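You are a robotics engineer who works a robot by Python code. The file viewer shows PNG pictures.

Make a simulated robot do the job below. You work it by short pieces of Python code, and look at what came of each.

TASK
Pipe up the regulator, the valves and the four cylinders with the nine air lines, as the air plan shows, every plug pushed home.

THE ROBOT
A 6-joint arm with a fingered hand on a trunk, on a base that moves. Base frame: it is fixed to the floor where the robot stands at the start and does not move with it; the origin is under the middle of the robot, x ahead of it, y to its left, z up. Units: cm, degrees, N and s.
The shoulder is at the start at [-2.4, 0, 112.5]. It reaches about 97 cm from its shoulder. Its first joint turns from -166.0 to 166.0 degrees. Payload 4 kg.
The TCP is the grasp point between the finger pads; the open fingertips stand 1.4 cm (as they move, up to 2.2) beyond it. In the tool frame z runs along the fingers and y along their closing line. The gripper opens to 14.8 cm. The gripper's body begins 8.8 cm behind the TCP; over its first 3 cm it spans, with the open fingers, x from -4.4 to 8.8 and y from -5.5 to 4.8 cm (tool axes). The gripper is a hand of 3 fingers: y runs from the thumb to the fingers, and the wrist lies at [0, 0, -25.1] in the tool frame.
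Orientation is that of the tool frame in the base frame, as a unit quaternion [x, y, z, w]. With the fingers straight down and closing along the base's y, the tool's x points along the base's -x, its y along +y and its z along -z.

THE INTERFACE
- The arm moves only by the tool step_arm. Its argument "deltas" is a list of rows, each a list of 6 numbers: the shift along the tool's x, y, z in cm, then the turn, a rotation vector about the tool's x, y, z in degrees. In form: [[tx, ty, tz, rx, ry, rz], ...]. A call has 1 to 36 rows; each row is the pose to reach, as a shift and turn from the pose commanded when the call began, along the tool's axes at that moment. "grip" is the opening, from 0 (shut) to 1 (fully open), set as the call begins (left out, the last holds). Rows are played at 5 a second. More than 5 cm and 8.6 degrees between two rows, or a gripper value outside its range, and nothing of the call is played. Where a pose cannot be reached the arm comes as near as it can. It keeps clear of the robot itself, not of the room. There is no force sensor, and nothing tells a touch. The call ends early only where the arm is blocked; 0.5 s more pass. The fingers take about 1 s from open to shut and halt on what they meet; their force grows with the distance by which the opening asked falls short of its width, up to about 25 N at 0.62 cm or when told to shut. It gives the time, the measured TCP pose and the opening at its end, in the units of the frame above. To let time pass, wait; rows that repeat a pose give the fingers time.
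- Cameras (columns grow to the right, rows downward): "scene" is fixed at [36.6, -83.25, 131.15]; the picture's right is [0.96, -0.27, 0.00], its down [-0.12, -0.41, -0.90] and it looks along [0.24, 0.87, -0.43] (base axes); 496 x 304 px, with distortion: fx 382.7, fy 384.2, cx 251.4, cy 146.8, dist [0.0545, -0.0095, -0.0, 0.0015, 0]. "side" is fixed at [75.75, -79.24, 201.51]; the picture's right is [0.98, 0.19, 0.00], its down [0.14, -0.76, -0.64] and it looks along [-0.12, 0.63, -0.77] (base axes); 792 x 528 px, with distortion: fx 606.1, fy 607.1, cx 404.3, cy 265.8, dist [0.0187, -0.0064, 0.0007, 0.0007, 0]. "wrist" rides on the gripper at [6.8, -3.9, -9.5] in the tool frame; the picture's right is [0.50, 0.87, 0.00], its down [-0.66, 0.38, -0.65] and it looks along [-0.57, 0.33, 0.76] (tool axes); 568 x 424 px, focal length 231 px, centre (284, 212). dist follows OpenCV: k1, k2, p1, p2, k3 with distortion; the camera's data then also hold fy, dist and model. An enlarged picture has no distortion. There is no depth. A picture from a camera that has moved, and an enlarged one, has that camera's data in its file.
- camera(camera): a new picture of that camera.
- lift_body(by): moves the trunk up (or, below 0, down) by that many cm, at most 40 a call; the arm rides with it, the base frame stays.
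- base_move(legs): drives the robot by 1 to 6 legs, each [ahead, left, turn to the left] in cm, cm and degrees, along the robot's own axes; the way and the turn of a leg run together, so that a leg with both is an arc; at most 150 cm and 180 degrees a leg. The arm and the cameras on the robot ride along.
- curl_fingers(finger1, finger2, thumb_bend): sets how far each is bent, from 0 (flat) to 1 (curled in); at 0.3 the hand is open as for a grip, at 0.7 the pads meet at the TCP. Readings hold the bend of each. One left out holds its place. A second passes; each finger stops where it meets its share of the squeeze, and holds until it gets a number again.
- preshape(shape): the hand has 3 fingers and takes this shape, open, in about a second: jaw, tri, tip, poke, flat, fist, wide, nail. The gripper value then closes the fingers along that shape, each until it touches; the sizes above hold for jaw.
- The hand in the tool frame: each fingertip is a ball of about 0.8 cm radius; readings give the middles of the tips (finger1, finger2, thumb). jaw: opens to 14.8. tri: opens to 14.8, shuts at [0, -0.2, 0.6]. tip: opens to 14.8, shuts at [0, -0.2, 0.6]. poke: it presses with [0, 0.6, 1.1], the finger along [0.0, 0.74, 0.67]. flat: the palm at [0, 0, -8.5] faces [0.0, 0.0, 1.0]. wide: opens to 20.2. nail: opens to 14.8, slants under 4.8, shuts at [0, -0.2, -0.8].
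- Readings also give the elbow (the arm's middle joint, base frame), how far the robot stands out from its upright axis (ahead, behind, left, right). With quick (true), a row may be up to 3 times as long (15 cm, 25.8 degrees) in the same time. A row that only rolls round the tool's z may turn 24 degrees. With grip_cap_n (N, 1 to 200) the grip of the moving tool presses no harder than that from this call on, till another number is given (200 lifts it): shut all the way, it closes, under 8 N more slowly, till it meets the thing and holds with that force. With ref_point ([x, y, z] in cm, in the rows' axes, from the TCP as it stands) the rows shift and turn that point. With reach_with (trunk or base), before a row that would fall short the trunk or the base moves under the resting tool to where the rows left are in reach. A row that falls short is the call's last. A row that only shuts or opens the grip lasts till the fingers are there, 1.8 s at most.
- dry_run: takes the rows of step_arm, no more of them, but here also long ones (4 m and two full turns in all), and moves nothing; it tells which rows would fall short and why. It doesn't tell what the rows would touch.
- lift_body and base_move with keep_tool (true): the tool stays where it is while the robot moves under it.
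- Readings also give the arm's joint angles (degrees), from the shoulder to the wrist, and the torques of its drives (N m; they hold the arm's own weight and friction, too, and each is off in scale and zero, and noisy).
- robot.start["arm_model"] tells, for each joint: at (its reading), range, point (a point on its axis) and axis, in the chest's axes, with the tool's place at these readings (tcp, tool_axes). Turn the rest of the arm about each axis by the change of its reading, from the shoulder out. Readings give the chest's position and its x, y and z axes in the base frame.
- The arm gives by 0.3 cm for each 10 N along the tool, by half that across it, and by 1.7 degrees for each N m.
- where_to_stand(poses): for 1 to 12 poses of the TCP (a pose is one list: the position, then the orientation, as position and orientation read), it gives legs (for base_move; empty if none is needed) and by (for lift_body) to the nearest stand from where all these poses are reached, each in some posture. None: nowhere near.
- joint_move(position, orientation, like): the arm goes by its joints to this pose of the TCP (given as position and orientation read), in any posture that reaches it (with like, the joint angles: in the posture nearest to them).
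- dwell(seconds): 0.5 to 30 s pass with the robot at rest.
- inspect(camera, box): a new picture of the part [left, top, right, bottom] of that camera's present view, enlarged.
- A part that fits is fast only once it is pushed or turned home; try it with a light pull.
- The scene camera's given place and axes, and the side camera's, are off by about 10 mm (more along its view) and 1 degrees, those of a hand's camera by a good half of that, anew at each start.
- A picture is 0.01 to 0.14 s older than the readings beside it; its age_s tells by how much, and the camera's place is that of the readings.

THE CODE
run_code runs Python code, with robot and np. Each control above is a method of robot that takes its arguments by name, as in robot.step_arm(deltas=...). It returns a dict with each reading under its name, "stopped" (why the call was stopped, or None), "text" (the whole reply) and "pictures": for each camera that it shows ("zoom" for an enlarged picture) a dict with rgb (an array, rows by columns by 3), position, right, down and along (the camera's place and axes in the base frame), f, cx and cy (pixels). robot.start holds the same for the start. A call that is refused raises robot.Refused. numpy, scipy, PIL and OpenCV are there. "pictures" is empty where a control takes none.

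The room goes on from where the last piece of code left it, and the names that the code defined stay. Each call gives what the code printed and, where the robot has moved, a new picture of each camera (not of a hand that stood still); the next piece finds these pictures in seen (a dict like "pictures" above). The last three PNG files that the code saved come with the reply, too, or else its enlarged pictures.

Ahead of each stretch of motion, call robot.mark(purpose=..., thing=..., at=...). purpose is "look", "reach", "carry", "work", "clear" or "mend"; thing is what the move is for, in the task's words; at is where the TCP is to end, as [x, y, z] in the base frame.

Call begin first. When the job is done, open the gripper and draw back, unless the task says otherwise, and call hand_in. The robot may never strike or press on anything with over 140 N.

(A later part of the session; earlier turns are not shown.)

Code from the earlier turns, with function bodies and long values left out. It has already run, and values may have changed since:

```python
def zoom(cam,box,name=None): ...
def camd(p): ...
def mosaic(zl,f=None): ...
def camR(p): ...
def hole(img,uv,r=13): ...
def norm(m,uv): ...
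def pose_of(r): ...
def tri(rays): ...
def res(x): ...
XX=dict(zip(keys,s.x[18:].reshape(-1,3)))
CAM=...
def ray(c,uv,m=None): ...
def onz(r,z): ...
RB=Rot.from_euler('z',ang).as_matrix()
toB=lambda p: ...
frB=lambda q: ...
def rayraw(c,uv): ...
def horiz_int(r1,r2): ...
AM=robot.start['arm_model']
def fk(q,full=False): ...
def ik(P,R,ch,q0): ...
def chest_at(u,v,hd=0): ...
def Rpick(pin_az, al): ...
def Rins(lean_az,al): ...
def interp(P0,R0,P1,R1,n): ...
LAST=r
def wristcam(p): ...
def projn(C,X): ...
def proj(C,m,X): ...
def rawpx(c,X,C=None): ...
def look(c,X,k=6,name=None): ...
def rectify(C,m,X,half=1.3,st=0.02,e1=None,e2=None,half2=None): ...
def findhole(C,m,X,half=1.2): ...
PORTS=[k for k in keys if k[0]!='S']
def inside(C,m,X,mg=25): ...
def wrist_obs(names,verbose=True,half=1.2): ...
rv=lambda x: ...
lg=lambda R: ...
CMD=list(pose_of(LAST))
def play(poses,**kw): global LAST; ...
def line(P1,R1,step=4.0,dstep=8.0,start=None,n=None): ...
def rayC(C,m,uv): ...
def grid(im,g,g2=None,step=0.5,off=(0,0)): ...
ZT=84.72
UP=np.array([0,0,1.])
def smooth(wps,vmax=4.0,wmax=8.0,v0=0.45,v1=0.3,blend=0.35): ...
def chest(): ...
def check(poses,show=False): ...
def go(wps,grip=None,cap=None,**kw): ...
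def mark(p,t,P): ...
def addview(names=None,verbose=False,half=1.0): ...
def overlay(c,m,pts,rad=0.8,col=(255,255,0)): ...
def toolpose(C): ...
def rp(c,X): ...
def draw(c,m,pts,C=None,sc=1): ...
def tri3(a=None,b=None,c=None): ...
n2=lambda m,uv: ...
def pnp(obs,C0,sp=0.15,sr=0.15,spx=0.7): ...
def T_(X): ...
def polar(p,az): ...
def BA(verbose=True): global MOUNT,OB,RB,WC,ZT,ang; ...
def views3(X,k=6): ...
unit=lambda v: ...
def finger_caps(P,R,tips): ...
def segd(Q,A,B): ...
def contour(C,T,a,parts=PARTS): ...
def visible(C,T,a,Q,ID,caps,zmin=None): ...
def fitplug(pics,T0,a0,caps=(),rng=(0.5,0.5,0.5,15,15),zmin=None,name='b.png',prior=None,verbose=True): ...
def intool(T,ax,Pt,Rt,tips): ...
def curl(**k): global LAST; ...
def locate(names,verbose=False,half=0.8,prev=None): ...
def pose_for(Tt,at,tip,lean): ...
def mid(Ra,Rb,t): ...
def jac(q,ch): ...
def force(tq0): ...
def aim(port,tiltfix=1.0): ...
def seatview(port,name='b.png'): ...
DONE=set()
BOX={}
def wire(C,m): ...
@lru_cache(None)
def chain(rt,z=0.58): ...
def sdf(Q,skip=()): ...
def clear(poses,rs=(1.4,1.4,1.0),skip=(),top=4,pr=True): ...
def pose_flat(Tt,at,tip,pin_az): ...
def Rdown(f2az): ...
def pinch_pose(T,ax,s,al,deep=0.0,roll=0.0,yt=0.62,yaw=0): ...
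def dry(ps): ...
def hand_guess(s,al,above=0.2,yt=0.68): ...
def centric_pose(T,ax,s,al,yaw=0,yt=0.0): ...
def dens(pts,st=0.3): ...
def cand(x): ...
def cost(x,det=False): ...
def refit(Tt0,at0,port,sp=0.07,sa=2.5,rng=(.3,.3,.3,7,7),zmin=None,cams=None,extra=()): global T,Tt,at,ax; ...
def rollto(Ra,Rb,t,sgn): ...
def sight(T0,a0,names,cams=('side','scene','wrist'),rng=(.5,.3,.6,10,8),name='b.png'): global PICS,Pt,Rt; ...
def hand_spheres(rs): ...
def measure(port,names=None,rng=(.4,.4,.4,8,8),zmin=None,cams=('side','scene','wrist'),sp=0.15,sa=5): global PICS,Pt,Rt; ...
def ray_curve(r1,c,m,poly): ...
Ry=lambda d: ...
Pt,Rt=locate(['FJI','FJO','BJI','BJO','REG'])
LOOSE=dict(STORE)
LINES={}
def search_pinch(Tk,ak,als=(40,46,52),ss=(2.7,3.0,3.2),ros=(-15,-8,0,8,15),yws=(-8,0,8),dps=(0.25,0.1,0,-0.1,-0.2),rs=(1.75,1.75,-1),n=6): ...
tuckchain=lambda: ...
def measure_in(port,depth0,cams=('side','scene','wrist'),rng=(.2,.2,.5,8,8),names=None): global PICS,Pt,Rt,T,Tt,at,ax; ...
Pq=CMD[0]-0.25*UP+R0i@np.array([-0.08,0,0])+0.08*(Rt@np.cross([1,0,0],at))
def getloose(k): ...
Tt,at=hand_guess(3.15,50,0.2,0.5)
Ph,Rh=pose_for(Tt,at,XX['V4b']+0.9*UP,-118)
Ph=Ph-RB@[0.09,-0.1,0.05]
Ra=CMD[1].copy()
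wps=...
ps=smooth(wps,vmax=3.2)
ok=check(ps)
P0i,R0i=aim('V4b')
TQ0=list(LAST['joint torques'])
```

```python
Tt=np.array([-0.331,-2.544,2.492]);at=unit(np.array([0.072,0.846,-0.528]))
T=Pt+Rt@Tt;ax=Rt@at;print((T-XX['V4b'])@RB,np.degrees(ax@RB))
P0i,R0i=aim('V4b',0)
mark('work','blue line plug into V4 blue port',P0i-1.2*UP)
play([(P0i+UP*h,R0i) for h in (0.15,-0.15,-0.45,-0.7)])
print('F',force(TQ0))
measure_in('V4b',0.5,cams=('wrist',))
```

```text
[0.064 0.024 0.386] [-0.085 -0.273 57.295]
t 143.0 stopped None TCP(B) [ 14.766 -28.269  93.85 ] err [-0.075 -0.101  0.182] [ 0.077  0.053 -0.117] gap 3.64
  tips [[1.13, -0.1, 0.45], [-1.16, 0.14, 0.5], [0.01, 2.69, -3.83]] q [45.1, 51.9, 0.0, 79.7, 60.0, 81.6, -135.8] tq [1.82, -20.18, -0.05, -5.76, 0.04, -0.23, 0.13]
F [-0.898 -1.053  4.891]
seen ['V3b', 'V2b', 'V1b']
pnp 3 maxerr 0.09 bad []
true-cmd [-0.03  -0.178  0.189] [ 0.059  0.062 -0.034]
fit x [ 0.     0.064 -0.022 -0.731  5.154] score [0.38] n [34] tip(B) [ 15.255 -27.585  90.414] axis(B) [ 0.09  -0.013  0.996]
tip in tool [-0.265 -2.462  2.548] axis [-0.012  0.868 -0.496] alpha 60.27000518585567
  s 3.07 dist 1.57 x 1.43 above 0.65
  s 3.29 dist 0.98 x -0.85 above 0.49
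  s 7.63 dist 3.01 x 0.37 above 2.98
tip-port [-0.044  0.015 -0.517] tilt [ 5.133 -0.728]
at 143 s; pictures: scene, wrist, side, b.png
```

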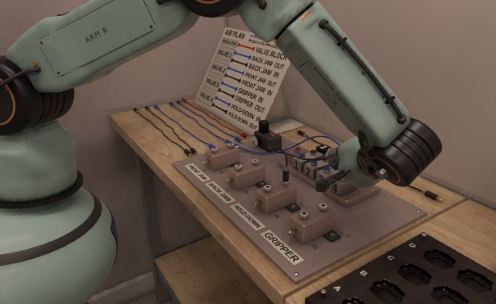

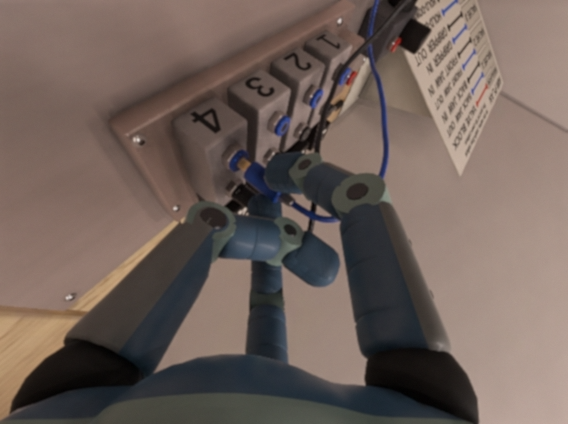

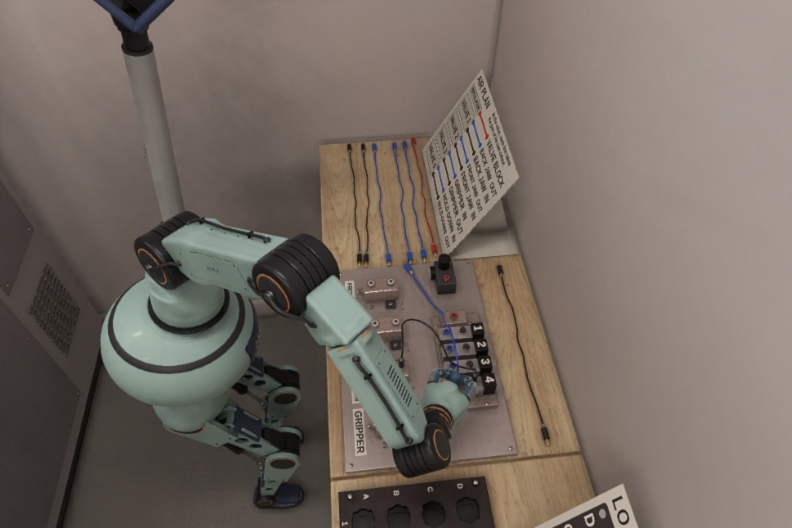

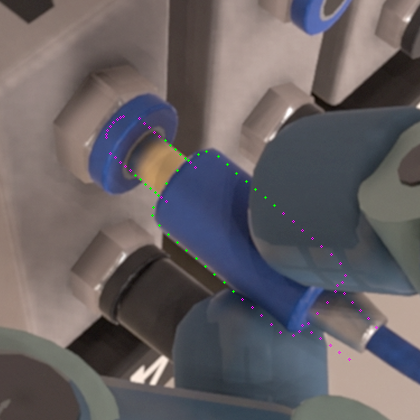

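```python
def measure_in(port,depth0,cams=('side','scene','wrist'),rng=(.2,.2,.5,8,8),names=None,st=2.0):
    global Tt,at,Pt,Rt,T,ax,PICS
    names=names or [k for k in sorted(PORTS,key=lambda k:np.linalg.norm(XX[k]-XX[port])) if k!=port and k not in DONE][:8]
    Pt,Rt=locate(names);X=XX[port]+0.8*UP
    PICS={c:(look(c,X) if c!='wrist' else look(c,X,4)) for c in cams}
    caps=finger_caps(Pt,Rt,LAST['fingertips']);caps=[(A,B,r-0.12) for A,B,r in caps]
    def prior(T,a):
        q=T+a*((XX[port][2]-0.15-T[2])/a[2]);return (np.linalg.norm((q-XX[port])[:2])/0.06)**2+0.5*(np.degrees(np.linalg.norm(a[:2]))/st)**2
    T,ax=fitplug([(CAM[c],PICS[c]) for c in cams],XX[port]-depth0*UP,UP,caps,rng=rng,zmin=XX[port][2]+.08,prior=prior)
    Tt,at=intool(T,ax,Pt,Rt,LAST['fingertips']);print('tip-port',(T-XX[port])@RB,'tilt',np.degrees(ax@RB)[:2])
fw=unit(R0i[:,2]*[1,1,0])
play([(P0i+UP*h+fw*f,R0i) for h,f in ((-0.95,0.08),(-1.15,0.15),(-1.3,0.15))])
print('F',force(TQ0))
measure_in('V4b',0.8,cams=('wrist',))
```

```text
t 144.1 stopped None TCP(B) [ 15.002 -28.215  93.45 ] err [ 0.094 -0.182  0.382] [ 0.109 -0.132 -0.071] gap 3.57
  tips [[1.15, 0.12, 0.41], [-1.08, 0.27, 0.61], [0.01, 2.69, -3.83]] q [44.9, 52.4, 0.0, 79.6, 60.2, 81.3, -136.1] tq [1.14, -18.0, -0.06, -4.8, -0.5, -0.73, 0.14]
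F [-0.912 -2.039  8.847]
seen ['V3b', 'V2b', 'V2k', 'V1b']
pnp 4 maxerr 0.34 bad []
true-cmd [-0.007 -0.212  0.37 ] [ 0.041 -0.017 -0.104]
fit x [ 0.021 -0.006  0.151  1.002  0.051] score [0.38] n [32] tip(B) [ 15.292 -27.6    90.282] axis(B) [0.001 0.017 1.   ]
tip in tool [-0.248 -2.285  2.29 ] axis [ 0.078  0.857 -0.509] alpha 59.42332002162738
  s 3.13 dist 1.22 x 1.15 above 0.39
  s 2.98 dist 1.08 x -1.07 above 0.14
  s 7.40 dist 2.74 x -0.32 above 2.72
tip-port [-0.007  0.    -0.649] tilt [0.051 1.002]
at 144 s; pictures: scene, wrist, side, b.png
```

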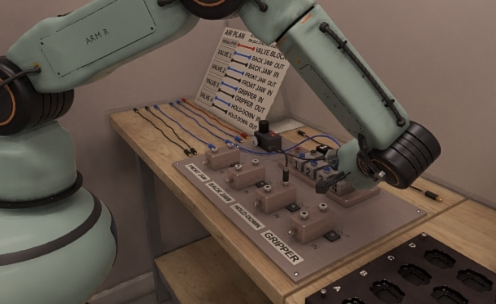

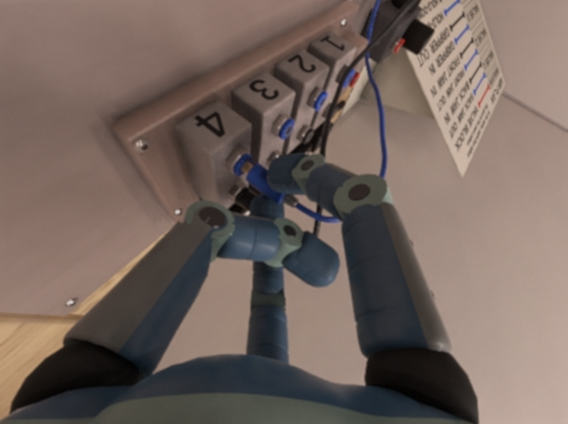

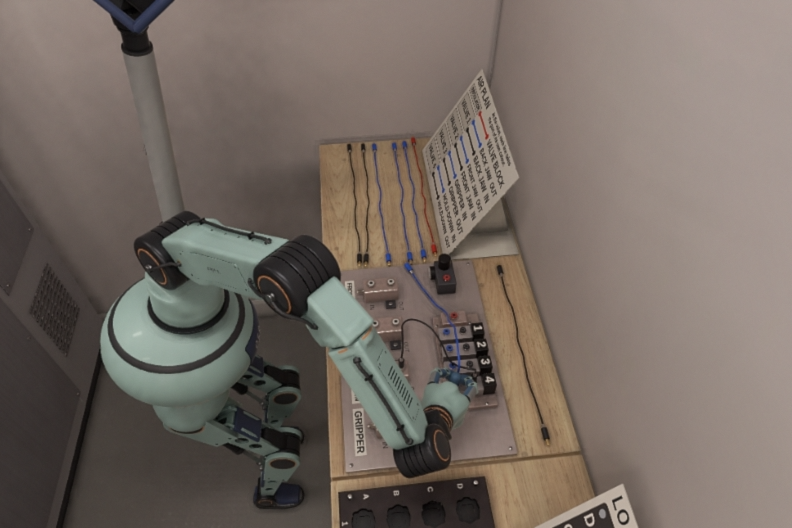

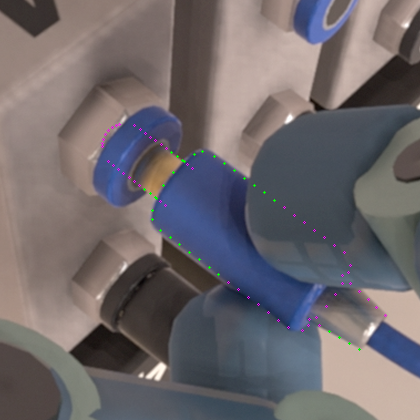

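```python
play([(P0i+UP*h+fw*0.15,R0i) for h in (-1.55,-1.8,-1.95)])
print('F',force(TQ0))
measure_in('V4b',0.9,cams=('wrist',))
```

```text
t 144.9 stopped None TCP(B) [ 14.994 -28.14   92.88 ] err [ 0.086 -0.106  0.462] [ 0.109 -0.132 -0.071] gap 3.59
  tips [[1.09, 0.21, 0.48], [-1.14, 0.47, 0.56], [0.01, 2.69, -3.83]] q [45.0, 53.0, 0.0, 79.4, 60.4, 81.1, -136.6] tq [0.07, -16.78, -0.31, -3.74, -0.82, -0.9, 0.09]
F [-1.095 -3.88  11.447]
seen ['V3b', 'V2b', 'V2k', 'V1b']
pnp 4 maxerr 0.25 bad []
true-cmd [-0.03  -0.257  0.501] [ 0.091 -0.188 -0.142]
fit x [0.037 0.001 0.226 1.887 0.174] score [0.38] n [33] tip(B) [ 15.297 -27.603  90.257] axis(B) [0.003 0.033 0.999]
tip in tool [-0.21  -1.844  2.071] axis [ 0.082  0.866 -0.494] alpha 60.38999431029111
  s 2.67 dist 1.14 x 1.08 above 0.36
  s 2.67 dist 1.16 x -1.15 above 0.16
  s 6.86 dist 2.90 x -0.34 above 2.87
tip-port [-0.002 -0.003 -0.674] tilt [0.174 1.886]
at 145 s; pictures: scene, wrist, side, b.png
```

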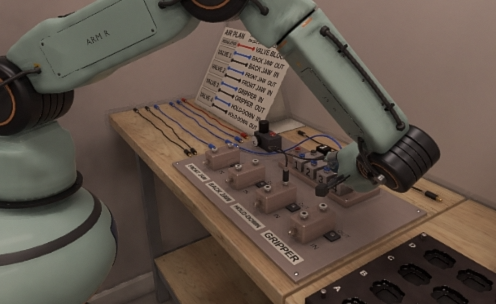

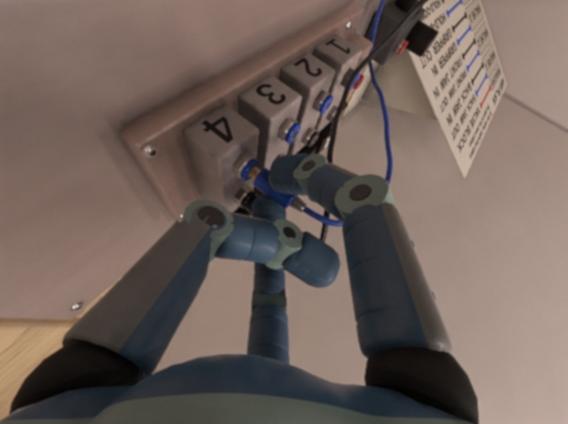

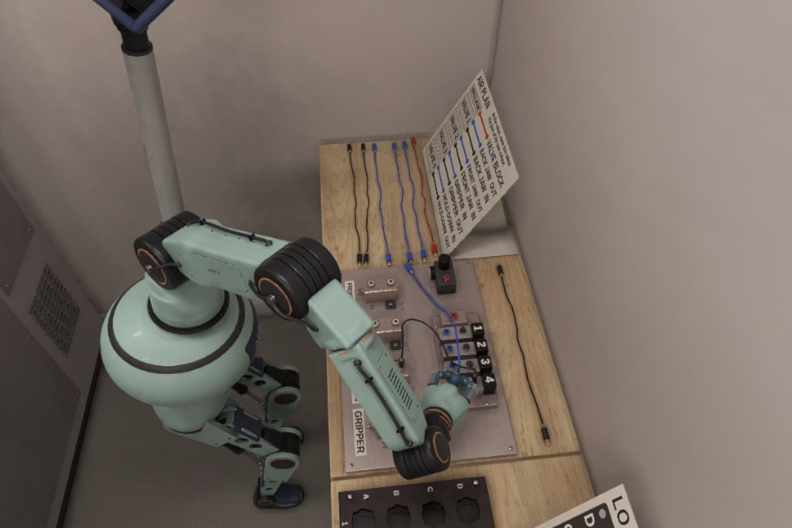

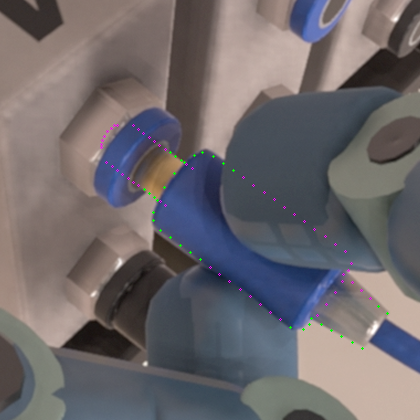

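```python
def to_shoulder(port,depth,s=4.35,above=0.08):
    global Pq,Rq
    Pm,Rm=pose_of(LAST);Rq=CMD[1].copy();fw=unit(Rq[:,2]*[1,1,0])
    tgt=XX[port]+(s-depth)*UP-above*fw
    Pq=Pm+tgt-(Pt+Rt@np.array([0,0.55,0.5]));print('shift',(Pq-CMD[0])@RB)
    curl(finger1=0.64,finger2=0.64)
    play([(CMD[0]+(Pq-CMD[0])*t,Rq) for t in (0.5,0.9,1.0)])
mark('work','blue line plug in V4 blue: press it home by its shoulder',CMD[0]+1.0*UP)
to_shoulder('V4b',0.67)
TQ0=list(LAST['joint torques'])
measure_in('V4b',0.67,cams=('wrist',))
def pinchpt():
    d=Pt+Rt@np.array([0,0.55,0.5])-T;fw=unit(Rt[:,2]*[1,1,0]);print('pinch point: s %.2f above %.2f side %.2f'%(d[2],-d@fw,d@np.cross(UP,fw)));return d
pinchpt()
```

```text
shift [ 0.108 -0.103  1.946]
t 146.1 None bend [0.64, 0.64, 0.99] tips [[1.76, 0.9, 0.62], [-1.65, 1.0, 0.57], [0.03, 2.66, -3.56]] err [ 0.121 -0.023 -0.138] tq [2.56, -23.64, -0.17, -6.59, 0.47, 0.48, 0.13]
t 147.1 stopped None TCP(B) [ 14.953 -28.137  94.36 ] err [-0.064 -0.001 -0.004] [-0.067  0.113 -0.106] gap 3.26
  tips [[1.76, 0.9, 0.62], [-1.65, 1.0, 0.57], [0.03, 2.66, -3.56]] q [44.9, 51.3, 0.0, 79.8, 60.0, 81.6, -135.3] tq [2.25, -23.11, -0.13, -6.53, 0.54, 0.49, 0.15]
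seen ['V3b', 'V3k', 'V2b', 'V2k', 'V1b']
pnp 5 maxerr 0.37 bad []
true-cmd [ 0.013 -0.037 -0.026] [-0.007  0.046  0.005]
fit x [ 0.02  -0.015  0.004  0.67  -0.583] score [0.38] n [58] tip(B) [ 15.296 -27.594  90.265] axis(B) [-0.01   0.012  1.   ]
tip in tool [-0.241 -3.127  2.675] axis [ 0.086  0.851 -0.518] alpha 58.77375416272227
  s 4.66 dist 1.64 x 1.60 above -0.34
  s 4.48 dist 1.83 x -1.79 above -0.35
  s 8.18 dist 2.35 x -0.43 above 2.30
tip-port [-0.003  0.006 -0.666] tilt [-0.583  0.67 ]
pinch point: s 4.28 above -0.08 side -0.07
at 147 s; pictures: scene, wrist, side, b.png
```

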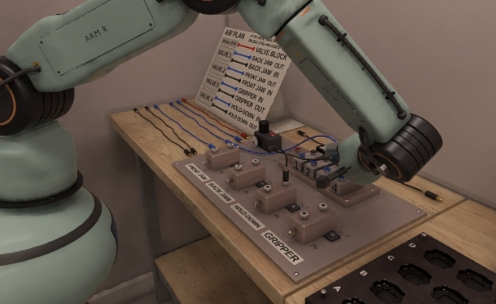

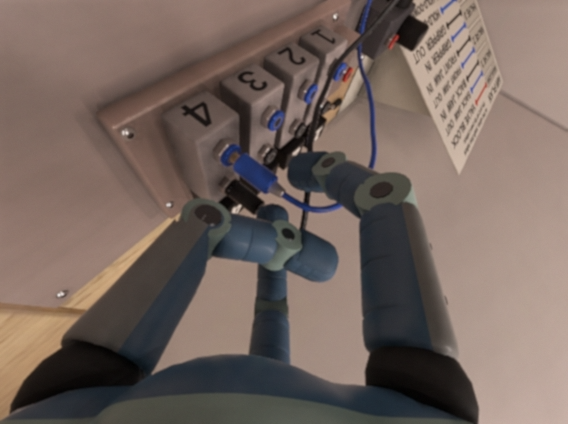

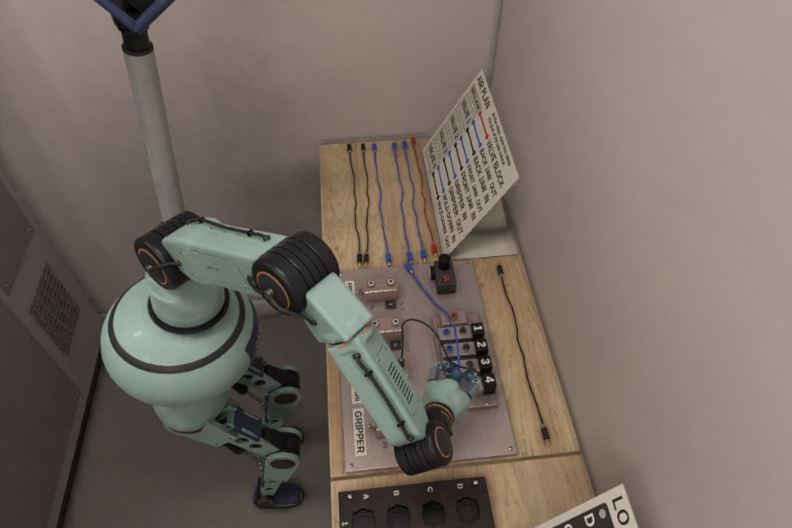

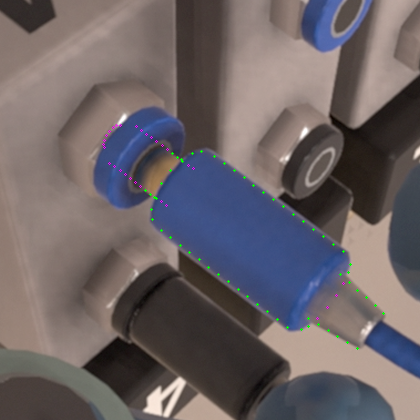

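```python
curl(finger1=0.76,finger2=0.76)
print('F',force(TQ0))
play([(Pq+UP*h,Rq) for h in (-0.4,-0.8,-1.1,-1.3)])
print('F',force(TQ0))
measure_in('V4b',1.1,cams=('wrist',));seatview('V4b','a.png')
```

```text
t 148.1 None bend [0.71, 0.71, 1.0] tips [[0.87, 0.2, 0.21], [-0.78, 0.16, 0.27], [0.03, 2.68, -3.85]] err [-0.121  0.152  0.096] tq [3.26, -21.33, -0.35, -5.88, 0.0, -0.21, 0.14]
F [0.697 1.488 3.224]
t 149.2 stopped None TCP(B) [ 15.105 -28.153  93.57 ] err [ 0.089 -0.016  0.506] [ 0.15  -0.041 -0.015] gap 3.24
  tips [[0.88, 0.53, 0.32], [-0.79, 0.58, 0.39], [0.03, 2.68, -3.85]] q [44.9, 52.4, 0.0, 79.3, 60.2, 81.5, -135.9] tq [2.6, -16.81, -0.21, -4.26, -0.9, -1.37, 0.04]
F [ 0.19   0.598 10.873]
seen ['V3b', 'V2b', 'V1b']
pnp 3 maxerr 0.16 bad []
true-cmd [ 0.018 -0.085  0.557] [ 0.163 -0.05  -0.005]
fit x [-0.022  0.007 -0.242  0.029 -0.271] score [0.38] n [23] tip(B) [ 15.312 -27.623  89.59 ] axis(B) [-0.005  0.001  1.   ]
tip in tool [-0.237 -3.09   2.662] axis [ 0.076  0.85  -0.522] alpha 58.533671070697466
  s 4.38 dist 0.79 x 0.79 above 0.10
  s 4.26 dist 0.88 x -0.87 above 0.01
  s 8.32 dist 2.55 x -0.36 above 2.52
tip-port [ 0.013 -0.022 -1.342] tilt [-0.271  0.029]
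at 149 s; pictures: scene, wrist, side, b.png, a.png
```

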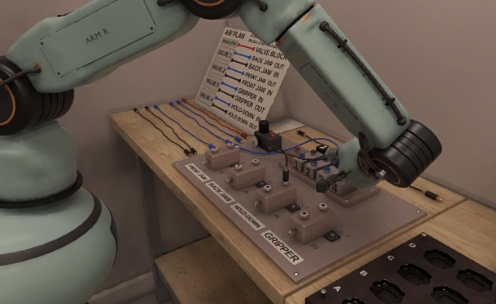

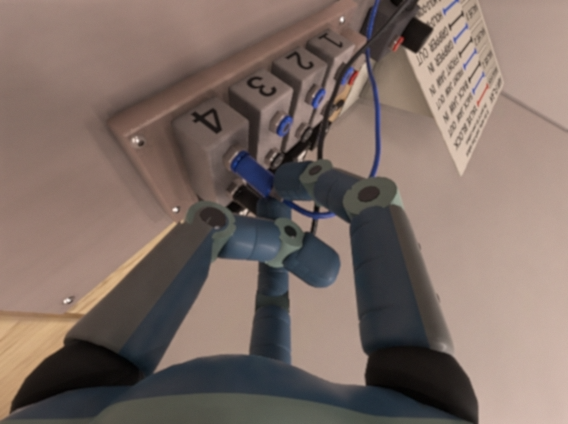

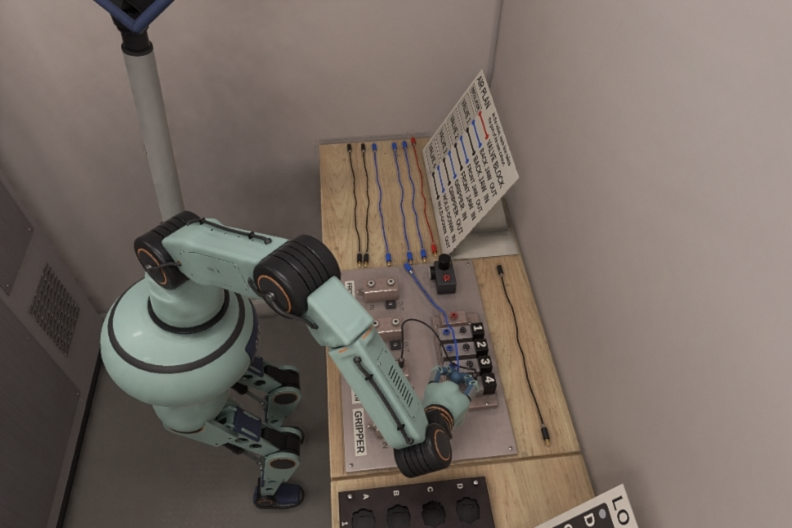

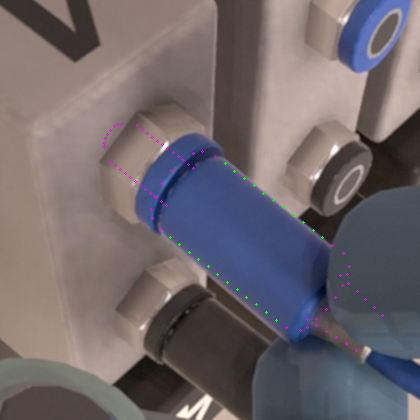

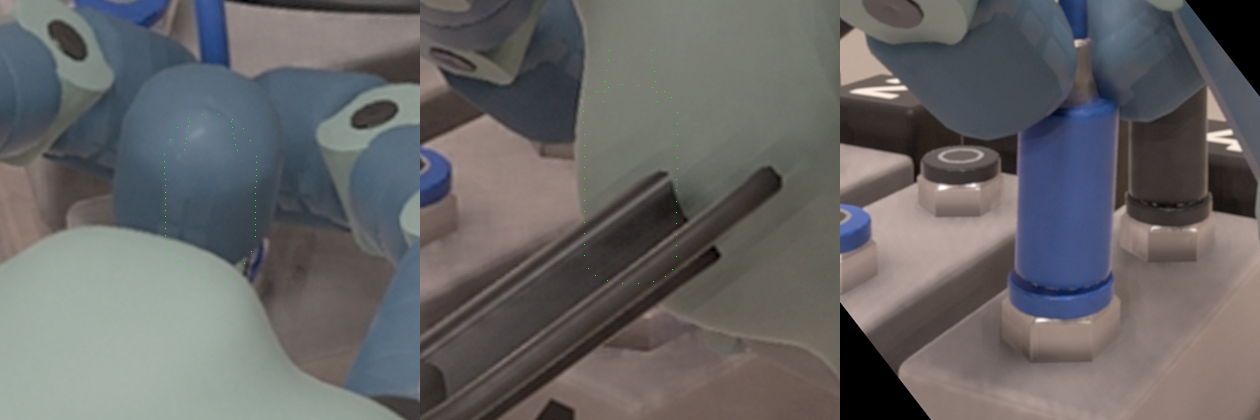

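```python
play([(Pq+UP*h,Rq) for h in (-1.6,-1.85)])
print('F',force(TQ0));seatview('V4b','a.png')
play([(Pq+UP*h,Rq) for h in (-1.2,-0.6,-0.3)])
print('F',force(TQ0));seatview('V4b','b.png')
X=frB([10,4,86]);a=look('side',X,5,'c.png')
```

```text
t 149.9 stopped None TCP(B) [ 14.872 -28.332  93.24 ] err [-0.144 -0.196  0.726] [ 0.118 -0.355 -0.18 ] gap 3.14
  tips [[0.97, 0.84, 0.24], [-0.73, 0.89, 0.25], [0.03, 2.68, -3.85]] q [44.9, 52.9, 0.0, 79.1, 60.4, 81.4, -136.3] tq [2.34, -12.77, -0.05, -2.97, -2.04, -2.43, 0.07]
F [ 1.023  0.499 17.848]
t 151.1 stopped None TCP(B) [ 14.92  -28.107  93.94 ] err [-0.096  0.03  -0.124] [-0.086  0.06  -0.007] gap 3.38
  tips [[0.87, 0.0, 0.24], [-0.84, 0.1, 0.25], [0.03, 2.68, -3.85]] q [44.8, 51.7, 0.0, 79.7, 60.1, 81.5, -135.5] tq [4.26, -24.25, -0.56, -7.71, 0.6, 0.5, 0.08]
F [ 1.343  3.3   -2.456]
at 151 s; pictures: scene, wrist, side, a.png, b.png, c.png
```

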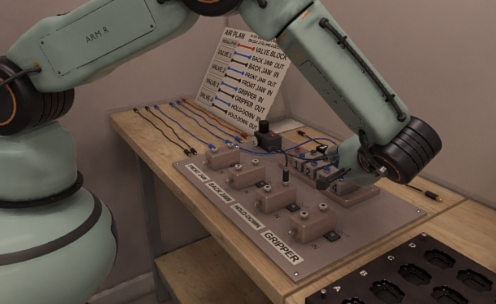

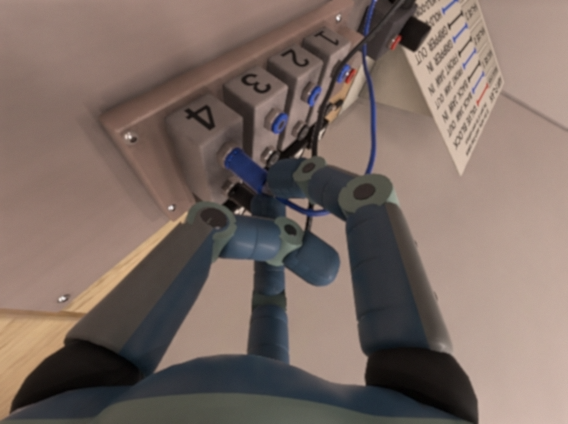

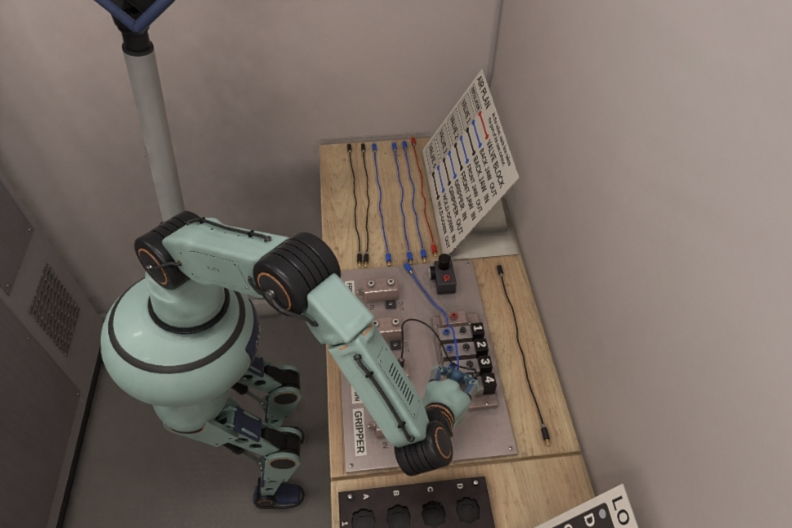

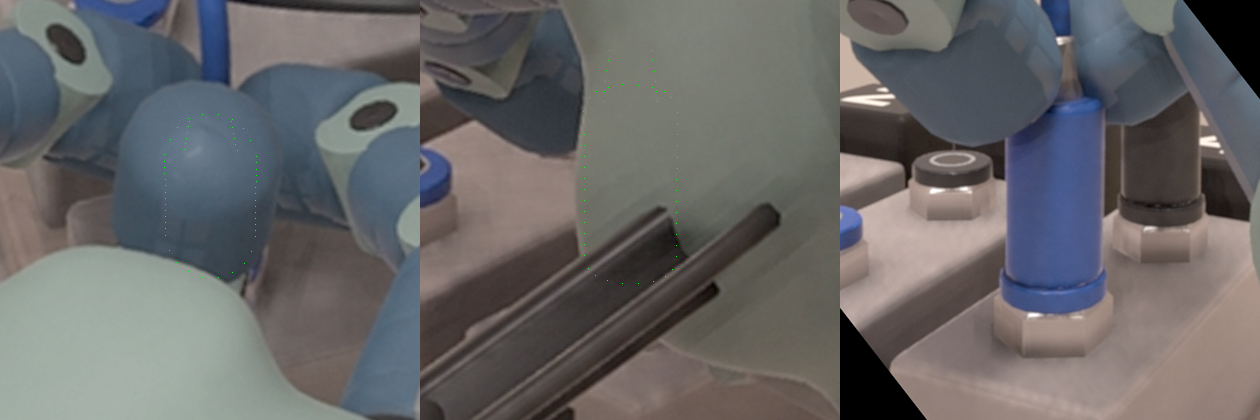

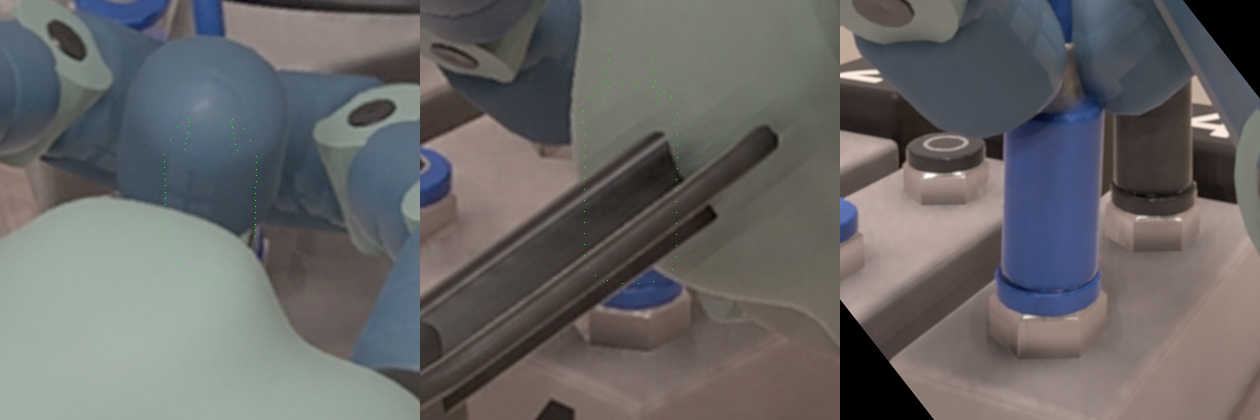

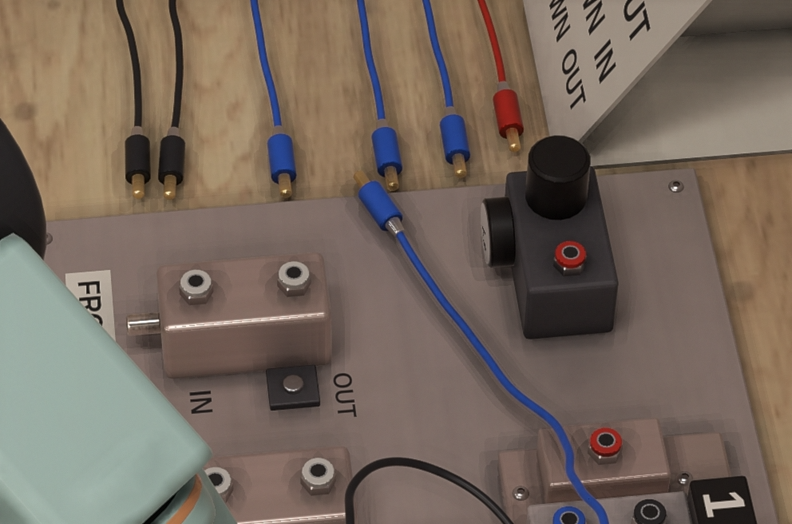

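```python
DONE.add('V4b')
t0=onz(rayC(CAM['side'],a,(357,172)),86.4);t1=onz(rayC(CAM['side'],a,(397,229)),86.5);print(toB(t0),toB(t1))
def sight2(T0,a0,cams=('side','scene'),rng=(.5,.5,.6,12,12),name='b.png',caps=None):
    global PICS
    X=T0+2*a0;PICS={c:look(c,X) for c in cams}
    return fitplug([(CAM[c],PICS[c]) for c in cams],T0,a0,caps or finger_caps(*pose_of(LAST),LAST['fingertips']),rng=rng,name=name)
Tk,ak=sight2(t0,unit(t1-t0))
for k in ('b1','b3','b4','red','k2','k3'):
    t,a_=getloose(k);t,a_=sight2(t,a_,rng=(.9,.2,.6,12,4),name=None);LOOSE[k]=(toB(t),a_@RB)
```

```text
[ 8.627  9.451 86.4  ] [10.176  5.527 86.5  ]
fit x [ 0.057  0.09   0.193 -0.881 -1.844] score [0.35, 0.35] n [78, 78] tip(B) [ 8.627  9.246 86.533] axis(B) [ 0.381 -0.924 -0.008]
fit x [ 0.534  0.07  -0.281  0.185 -3.79 ] score [0.4, 0.4] n [78, 72] tip(B) [ 4.987  9.026 85.912] axis(B) [ 0.014  0.995 -0.099]
fit x [-0.442  0.158 -0.371  0.356 -6.137] score [0.42, 0.41] n [76, 74] tip(B) [10.346  8.913 85.943] axis(B) [ 0.002  0.994 -0.11 ]
fit x [ 0.007 -0.03   0.013 -0.26   0.56 ] score [0.4, 0.47] n [78, 76] tip(B) [13.894  9.291 85.633] axis(B) [-0.005  1.    -0.001]
fit x [ 0.007 -0.024  0.036 -0.008 -0.332] score [0.43, 0.46] n [78, 76] tip(B) [16.842 10.724 85.638] axis(B) [-0.005  1.    -0.008]
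fit x [-0.004 -0.044  0.038 -0.195  1.088] score [0.49, 0.55] n [78, 72] tip(B) [-2.347  9.695 85.633] axis(B) [ 0.053  0.999 -0.003]
fit x [-0.001 -0.019 -0.012 -0.295  0.84 ] score [0.49, 0.57] n [78, 72] tip(B) [-0.813  9.413 85.657] axis(B) [0.119 0.993 0.009]
at 151 s; pictures: b.png
```

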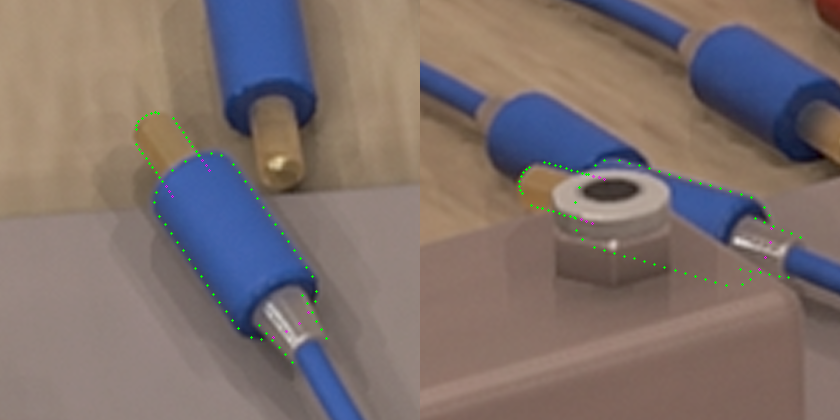

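```python
LINES['b2']=dens([(15.3,-27.6,94.1),(15.4,-27.3,97),(16,-24,100),(16.3,-18,97),(16,-11,91.5),(14.5,-5,87.5),(12,1,86.3),(10.3,5,86.4)],0.4)
Pp,Rp=pinch_pose(Tk,ak,3.0,50,0.0,0,0.65,0);clear([(Pp,Rp)],(1.85,1.85,-1),top=6,skip=('lineb2',))
Ra=CMD[1].copy();P0=CMD[0].copy()
wps=[(P0-3.0*Ra[:,2]+0.5*UP,Ra),
     (frB([10,-29,102]),rollto(Ra,Rp,0.15,1)),
     (frB([9,-15,103]),rollto(Ra,Rp,0.5,1)),
     (frB([9.5,0,98]),rollto(Ra,Rp,0.85,1)),
     (Pp+2.2*UP,Rp)]
ps=smooth(wps);print(check(ps));clear(ps[1:],(1.85,1.85,-1),top=6)
```

```text
clear: f1m-gauge -1.56 @0 | f1p-reg -0.82 @0 | f1dT-board -0.34 @0 | f1p-knob -0.15 @0 | f2m-FJ 0.34 @0 | f1dT-table 0.40 @0
rows 21 ik err 0.00 min [   4.   27.    0.   78.   41.   63. -134.] max [ 48.  51.   0. 102.  59.  87.  35.] end [ 4. 40.  0. 98. 42. 63. 35.]
True
clear: f1m-gauge -0.54 @19 | f1p-knob -0.15 @19 | f1m-reg 0.16 @19 | f2m-FJ 0.47 @19 | f2m-portFJO 1.37 @19 | f1dT-board 1.86 @19
at 151 s; pictures: none, as the robot has not moved
```

```python
for yw in (-10,-15,-20,-25,-30):
    for al in (48,56):
        for du in (0,-0.3):
            P,R=pinch_pose(Tk,ak,2.9,al,0.0,0,0.65,yw);P=P+RB@[du,0,0];print(yw,al,du,end=' ');clear([(P,R)],(1.85,1.85,-1),top=4,skip=('lineb2','board','table'))
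```

```text
-10 48 0 clear: f1m-gauge -1.55 @0 | f2m-FJ -0.61 @0 | f1p-reg -0.20 @0 | f2d-FJfoot 0.47 @0
-10 48 -0.3 clear: f1m-gauge -1.25 @0 | f2m-FJ -0.91 @0 | f1p-reg 0.10 @0 | f2d-FJfoot 0.21 @0
-10 56 0 clear: f1m-gauge -1.33 @0 | f2m-FJ -0.68 @0 | f1m-reg -0.08 @0 | f1m-knob 0.56 @0
-10 56 -0.3 clear: f1m-gauge -1.18 @0 | f2m-FJ -0.98 @0 | f1m-reg 0.22 @0 | f2d-FJfoot 0.34 @0
-15 48 0 clear: f1m-gauge -1.24 @0 | f2m-FJ -1.05 @0 | f1m-reg 0.16 @0 | f2p-portFJO 0.31 @0
-15 48 -0.3 clear: f2m-FJ -1.20 @0 | f1m-gauge -0.94 @0 | f2p-portFJO 0.05 @0 | f2d-FJfoot 0.07 @0
-15 56 0 clear: f1m-gauge -1.20 @0 | f2m-FJ -0.86 @0 | f1m-reg 0.20 @0 | f2d-FJfoot 0.45 @0
-15 56 -0.3 clear: f1m-gauge -0.90 @0 | f2m-FJ -0.86 @0 | f2d-FJfoot 0.24 @0 | f2p-portFJO 0.25 @0
-20 48 0 clear: f2p-FJ -1.34 @0 | f1m-gauge -0.89 @0 | f2p-portFJO -0.06 @0 | f2m-FJfoot 0.22 @0
-20 48 -0.3 clear: f2p-FJ -1.41 @0 | f1m-gauge -0.59 @0 | f2p-portFJO -0.32 @0 | f2d-FJfoot 0.04 @0
-20 56 0 clear: f1m-gauge -0.88 @0 | f2p-FJ -0.74 @0 | f2p-portFJO 0.29 @0 | f2d-FJfoot 0.41 @0
-20 56 -0.3 clear: f2p-FJ -0.74 @0 | f1m-gauge -0.58 @0 | f2p-portFJO 0.08 @0 | f2d-FJfoot 0.23 @0
-25 48 0 clear: f2p-FJ -1.25 @0 | f1m-gauge -0.51 @0 | f2p-portFJO -0.35 @0 | f2m-FJfoot 0.13 @0
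-25 48 -0.3 clear: f2p-FJ -1.25 @0 | f2p-portFJO -0.56 @0 | f1m-gauge -0.21 @0 | f2m-FJfoot 0.06 @0
-25 56 0 clear: f2p-FJ -0.62 @0 | f1m-gauge -0.53 @0 | f2p-portFJO 0.25 @0 | f2d-FJfoot 0.45 @0
-25 56 -0.3 clear: f2p-FJ -0.62 @0 | f1m-gauge -0.23 @0 | f2p-portFJO 0.10 @0 | f2d-FJfoot 0.31 @0
-30 48 0 clear: f2p-FJ -0.87 @0 | f2p-portFJO -0.53 @0 | f1m-gauge -0.05 @0 | f2m-FJfoot 0.15 @0
-30 48 -0.3 clear: f2p-FJ -0.87 @0 | f2p-portFJO -0.63 @0 | f2m-FJfoot 0.12 @0 | f1m-gauge 0.24 @0
-30 56 0 clear: f2p-FJ -0.32 @0 | f1m-gauge -0.14 @0 | f2p-portFJO 0.39 @0 | f2m-FJfoot 0.50 @0
-30 56 -0.3 clear: f2p-FJ -0.32 @0 | f1m-gauge 0.16 @0 | f2p-portFJO 0.32 @0 | f2d-FJfoot 0.47 @0
at 151 s; pictures: none, as the robot has not moved
```

```python
for al in (62,68,74,80):
    for yw in (0,-8,-16,-24):
        P,R=pinch_pose(Tk,ak,2.9,al,0.0,0,0.65,yw);print(al,yw,end=' ');clear([(P,R)],(1.85,1.85,-1),top=3,skip=('lineb2','board','table'))
for al in (62,70,78):
    Tt_,at_=hand_guess(2.9,al,0.15)
    for lean in (70,90,110,130):
        ps=[pose_for(Tt_,at_,XX['HDI']+h*UP,lean) for h in (0.9,-1.2)]
        print(al,lean,end=' ');clear(ps,(1.4,1.4,-1),skip=('portHDI',));q,e=ik(ps[1][0],ps[1][1],chest(),np.array([-30,20,0,110,-50,70,130.]));print('      ik',q.round(),round(e,3))
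```

```text
62 0 clear: f1m-gauge -1.31 @0 | f1m-reg -0.41 @0 | f2m-FJ 0.08 @0
62 -8 clear: f1m-gauge -1.09 @0 | f2m-FJ -0.59 @0 | f1m-reg -0.11 @0
62 -16 clear: f1m-gauge -0.93 @0 | f2m-FJ -0.49 @0 | f1m-reg 0.30 @0
62 -24 clear: f1m-gauge -0.60 @0 | f2p-FJ -0.06 @0 | f2d-FJfoot 0.58 @0
68 0 clear: f1m-gauge -1.04 @0 | f1m-reg -0.22 @0 | f2m-FJ -0.03 @0
68 -8 clear: f1m-gauge -1.02 @0 | f2m-FJ -0.48 @0 | f1m-reg 0.02 @0
68 -16 clear: f1m-gauge -0.72 @0 | f2m-FJ -0.12 @0 | f1m-reg 0.37 @0
68 -24 clear: f1m-gauge -0.41 @0 | f2m-FJ 0.43 @0 | f2d-FJfoot 0.74 @0
74 0 clear: f1m-gauge -0.74 @0 | f2m-FJ 0.01 @0 | f1m-reg 0.07 @0
74 -8 clear: f1m-gauge -0.91 @0 | f2m-FJ -0.06 @0 | f1m-reg 0.25 @0
74 -16 clear: f1m-gauge -0.68 @0 | f2m-FJ 0.35 @0 | f1m-reg 0.52 @0
74 -24 clear: f1m-gauge -0.34 @0 | f2m-FJ 0.88 @0 | f1m-reg 0.88 @0
80 0 clear: f1m-gauge -0.35 @0 | f2m-FJ 0.26 @0 | f1m-reg 0.38 @0
80 -8 clear: f1m-gauge -0.64 @0 | f2m-FJ 0.41 @0 | f1m-reg 0.50 @0
80 -16 clear: f1m-gauge -0.52 @0 | f1m-reg 0.70 @0 | f2m-FJ 0.84 @0
80 -24 clear: f1m-gauge -0.28 @0 | f1m-reg 0.98 @0 | f2d-FJfoot 1.08 @0
62 70 clear: cam-linek1 -1.44 @1 | f1m-plugHDO -0.09 @1 | thp-portBJO 1.42 @1 | f1dT-HD 1.88 @1
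      ik [ -5.  39.   0. 114. -58.  72. 162.] 0.0
62 90 clear: f1p-linek1 0.21 @1 | f1d-plugHDO 0.81 @1 | cam-portBJO 1.13 @1 | thp-portBJI 1.17 @1
      ik [ -8.  35.   0. 128. -78.  65. 170.] 0.0
62 110 clear: cam-portBJO 1.29 @1 | cam-BJ 1.43 @1 | f1m-linek1 1.53 @0 | f1d-plugHDO 1.62 @1
      ik [  -7.   33.    0.  142. -104.   64.  183.] 0.0
62 130 clear: cam-portBJI 1.45 @1 | cam-BJ 1.48 @1 | f1dT-HD 1.88 @1 | f1d-plugHDO 2.36 @1
      ik [   0.   33.    0.  154. -135.   72.  192.] 0.0
70 70 clear: cam-linek1 -1.44 @1 | thp-portBJO 0.01 @1 | f1m-plugHDO 0.09 @1 | thp-BJ 0.72 @1
      ik [ -6.  44.   0. 111. -60.  79. 165.] 0.0
70 90 clear: thp-portBJI -0.15 @1 | cam-BJ 0.07 @1 | cam-portBJO 0.14 @1 | f1m-linek1 0.40 @0
      ik [-10.  41.   0. 126. -78.  72. 175.] 0.0
70 110 clear: cam-BJ -0.17 @1 | cam-portBJO 0.36 @1 | cam-portBJI 1.02 @1 | f1m-linek1 1.66 @0
      ik [ -10.   39.    0.  141. -102.   73.  188.] 0.0
70 130 clear: cam-BJ -0.09 @1 | cam-portBJI 0.58 @1 | f1dT-HD 1.89 @1 | cam-BJrod 1.90 @1
      ik [  -2.   42.    0.  153. -131.   84.  197.] 0.0
78 70 clear: cam-linek1 -1.92 @0 | palm-portBJO -1.53 @1 | thp-BJ -0.64 @1 | f1m-plugHDO 0.13 @1
      ik [ -7.  50.   0. 108. -61.  86. 167.] 0.0
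78 90 clear: palm-portBJI -1.57 @1 | cam-BJ -0.93 @1 | camarm-portBJO -0.58 @1 | f1m-linek1 0.22 @0
      ik [-11.  46.   0. 124. -79.  80. 178.] 0.0
78 110 clear: cam-BJ -1.73 @1 | cam-portBJO -0.00 @1 | camarm-portBJI 0.20 @1 | palm-BJrod 1.07 @1
      ik [ -11.   46.    0.  138. -101.   81.  192.] 0.0
78 130 clear: cam-BJ -1.51 @1 | cam-portBJI 0.22 @1 | cam-BJrod 0.52 @1 | thm-HD 1.64 @1
      ik [  -4.   50.    0.  151. -127.   95.  202.] 0.0
at 151 s; pictures: none, as the robot has not moved
```

```python
if 'gauge' in BOX: GA=BOX.pop('gauge')
_sdf0=globals().get('_sdf0') or sdf
def sdf(Q,skip=()):
    D,Nn=_sdf0(Q,skip)
    d=np.c_[np.hypot(Q[:,1]-3.7,Q[:,2]-ZT-2.8)-1.7,np.abs(Q[:,0]-14.9)-0.7]
    return np.vstack([D,np.linalg.norm(np.maximum(d,0),axis=1)+np.minimum(d.max(1),0)]),Nn+['gauge']
out=[]
for al in (50,54,58,62):
  for yw in (-15,-20,-25,-30,-35):
    for s_ in (2.6,2.8):
      for du in (0,-0.2):
        P,R=pinch_pose(Tk,ak,s_,al,0.0,0,0.65,yw);P=P+RB@[du,0,0];o=clear([(P,R),(P+1.5*UP,R),(P+3*UP,R)],(2.0,2.0,-1),top=3,skip=('lineb2','board','table'),pr=False)
        out.append((round(float(o[0][1][0]),2),al,yw,s_,du,[(n,v[1],round(float(v[0]),2)) for n,v in o]))
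for o in sorted(out,reverse=True)[:25]: print(o)
print(AM['range'])
a=look('side',frB([12,4,88]),6,'a.png');b=look('scene',frB([12,4,88]),6,'b.png')
```

```text
(0.56, 62, -35, 2.6, -0.2, [('gauge', 'f1m', 0.56), ('FJ', 'f2p', 0.84), ('FJfoot', 'f2m', 1.0)])
(0.52, 62, -35, 2.8, -0.2, [('gauge', 'f1m', 0.52), ('FJ', 'f2p', 0.67), ('FJfoot', 'f2d', 0.86)])
(0.47, 58, -35, 2.6, -0.2, [('FJ', 'f2p', 0.47), ('gauge', 'f1m', 0.58), ('FJfoot', 'f2m', 0.83)])
(0.39, 58, -35, 2.6, 0, [('gauge', 'f1m', 0.39), ('FJ', 'f2p', 0.47), ('FJfoot', 'f2m', 0.83)])
(0.37, 62, -35, 2.6, 0, [('gauge', 'f1m', 0.37), ('FJ', 'f2p', 0.84), ('FJfoot', 'f2m', 1.0)])
(0.32, 62, -35, 2.8, 0, [('gauge', 'f1m', 0.32), ('FJ', 'f2p', 0.67), ('FJfoot', 'f2d', 0.89)])
(0.3, 58, -35, 2.8, 0, [('FJ', 'f2p', 0.3), ('gauge', 'f1m', 0.36), ('FJfoot', 'f2m', 0.72)])
(0.3, 58, -35, 2.8, -0.2, [('FJ', 'f2p', 0.3), ('gauge', 'f1m', 0.56), ('FJfoot', 'f2m', 0.72)])
(0.15, 54, -35, 2.6, 0, [('FJ', 'f2p', 0.15), ('gauge', 'f1m', 0.42), ('portFJO', 'f2p', 0.56)])
(0.15, 54, -35, 2.6, -0.2, [('FJ', 'f2p', 0.15), ('portFJO', 'f2p', 0.55), ('gauge', 'f1m', 0.61)])
(0.13, 62, -30, 2.6, -0.2, [('gauge', 'f1m', 0.13), ('FJ', 'f2p', 0.47), ('FJfoot', 'f2d', 0.77)])
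(0.1, 62, -30, 2.8, -0.2, [('gauge', 'f1m', 0.1), ('FJ', 'f2p', 0.31), ('FJfoot', 'f2d', 0.64)])
(0.08, 58, -30, 2.6, -0.2, [('FJ', 'f2p', 0.08), ('gauge', 'f1m', 0.12), ('FJfoot', 'f2m', 0.64)])
(-0.03, 54, -35, 2.8, 0, [('FJ', 'f2p', -0.03), ('gauge', 'f1m', 0.39), ('portFJO', 'f2p', 0.43)])
(-0.03, 54, -35, 2.8, -0.2, [('FJ', 'f2p', -0.03), ('portFJO', 'f2p', 0.42), ('FJfoot', 'f2m', 0.54)])
(-0.06, 62, -30, 2.6, 0, [('gauge', 'f1m', -0.06), ('FJ', 'f2p', 0.47), ('FJfoot', 'f2d', 0.81)])
(-0.07, 62, -30, 2.8, 0, [('gauge', 'f1m', -0.07), ('FJ', 'f2p', 0.31), ('FJfoot', 'f2d', 0.68)])
(-0.07, 58, -30, 2.6, 0, [('gauge', 'f1m', -0.07), ('FJ', 'f2p', 0.08), ('FJfoot', 'f2m', 0.64)])
(-0.08, 58, -30, 2.8, 0, [('gauge', 'f1m', -0.08), ('FJ', 'f2p', -0.08), ('FJfoot', 'f2m', 0.56)])
(-0.08, 58, -30, 2.8, -0.2, [('FJ', 'f2p', -0.08), ('gauge', 'f1m', 0.1), ('FJfoot', 'f2d', 0.53)])
(-0.26, 54, -30, 2.6, 0, [('FJ', 'f2p', -0.26), ('gauge', 'f1m', -0.06), ('portFJO', 'f2p', 0.35)])
(-0.26, 54, -30, 2.6, -0.2, [('FJ', 'f2p', -0.26), ('gauge', 'f1m', 0.13), ('portFJO', 'f2p', 0.31)])
(-0.27, 62, -25, 2.6, -0.2, [('gauge', 'f1m', -0.27), ('FJ', 'f2p', 0.16), ('FJfoot', 'f2d', 0.57)])
(-0.27, 50, -35, 2.6, 0, [('FJ', 'f2p', -0.27), ('portFJO', 'f2p', 0.03), ('gauge', 'f1m', 0.46)])
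(-0.27, 50, -35, 2.6, -0.2, [('FJ', 'f2p', -0.27), ('portFJO', 'f2p', 0.02), ('FJfoot', 'f2m', 0.49)])
[[-164.0, 164.0], [-84.0, 118.0], [0.0, 0.0], [2.0, 147.0], [-164.0, 164.0], [-115.0, 115.0], [-172.0, 172.0]]
at 151 s; pictures: a.png, b.png
```

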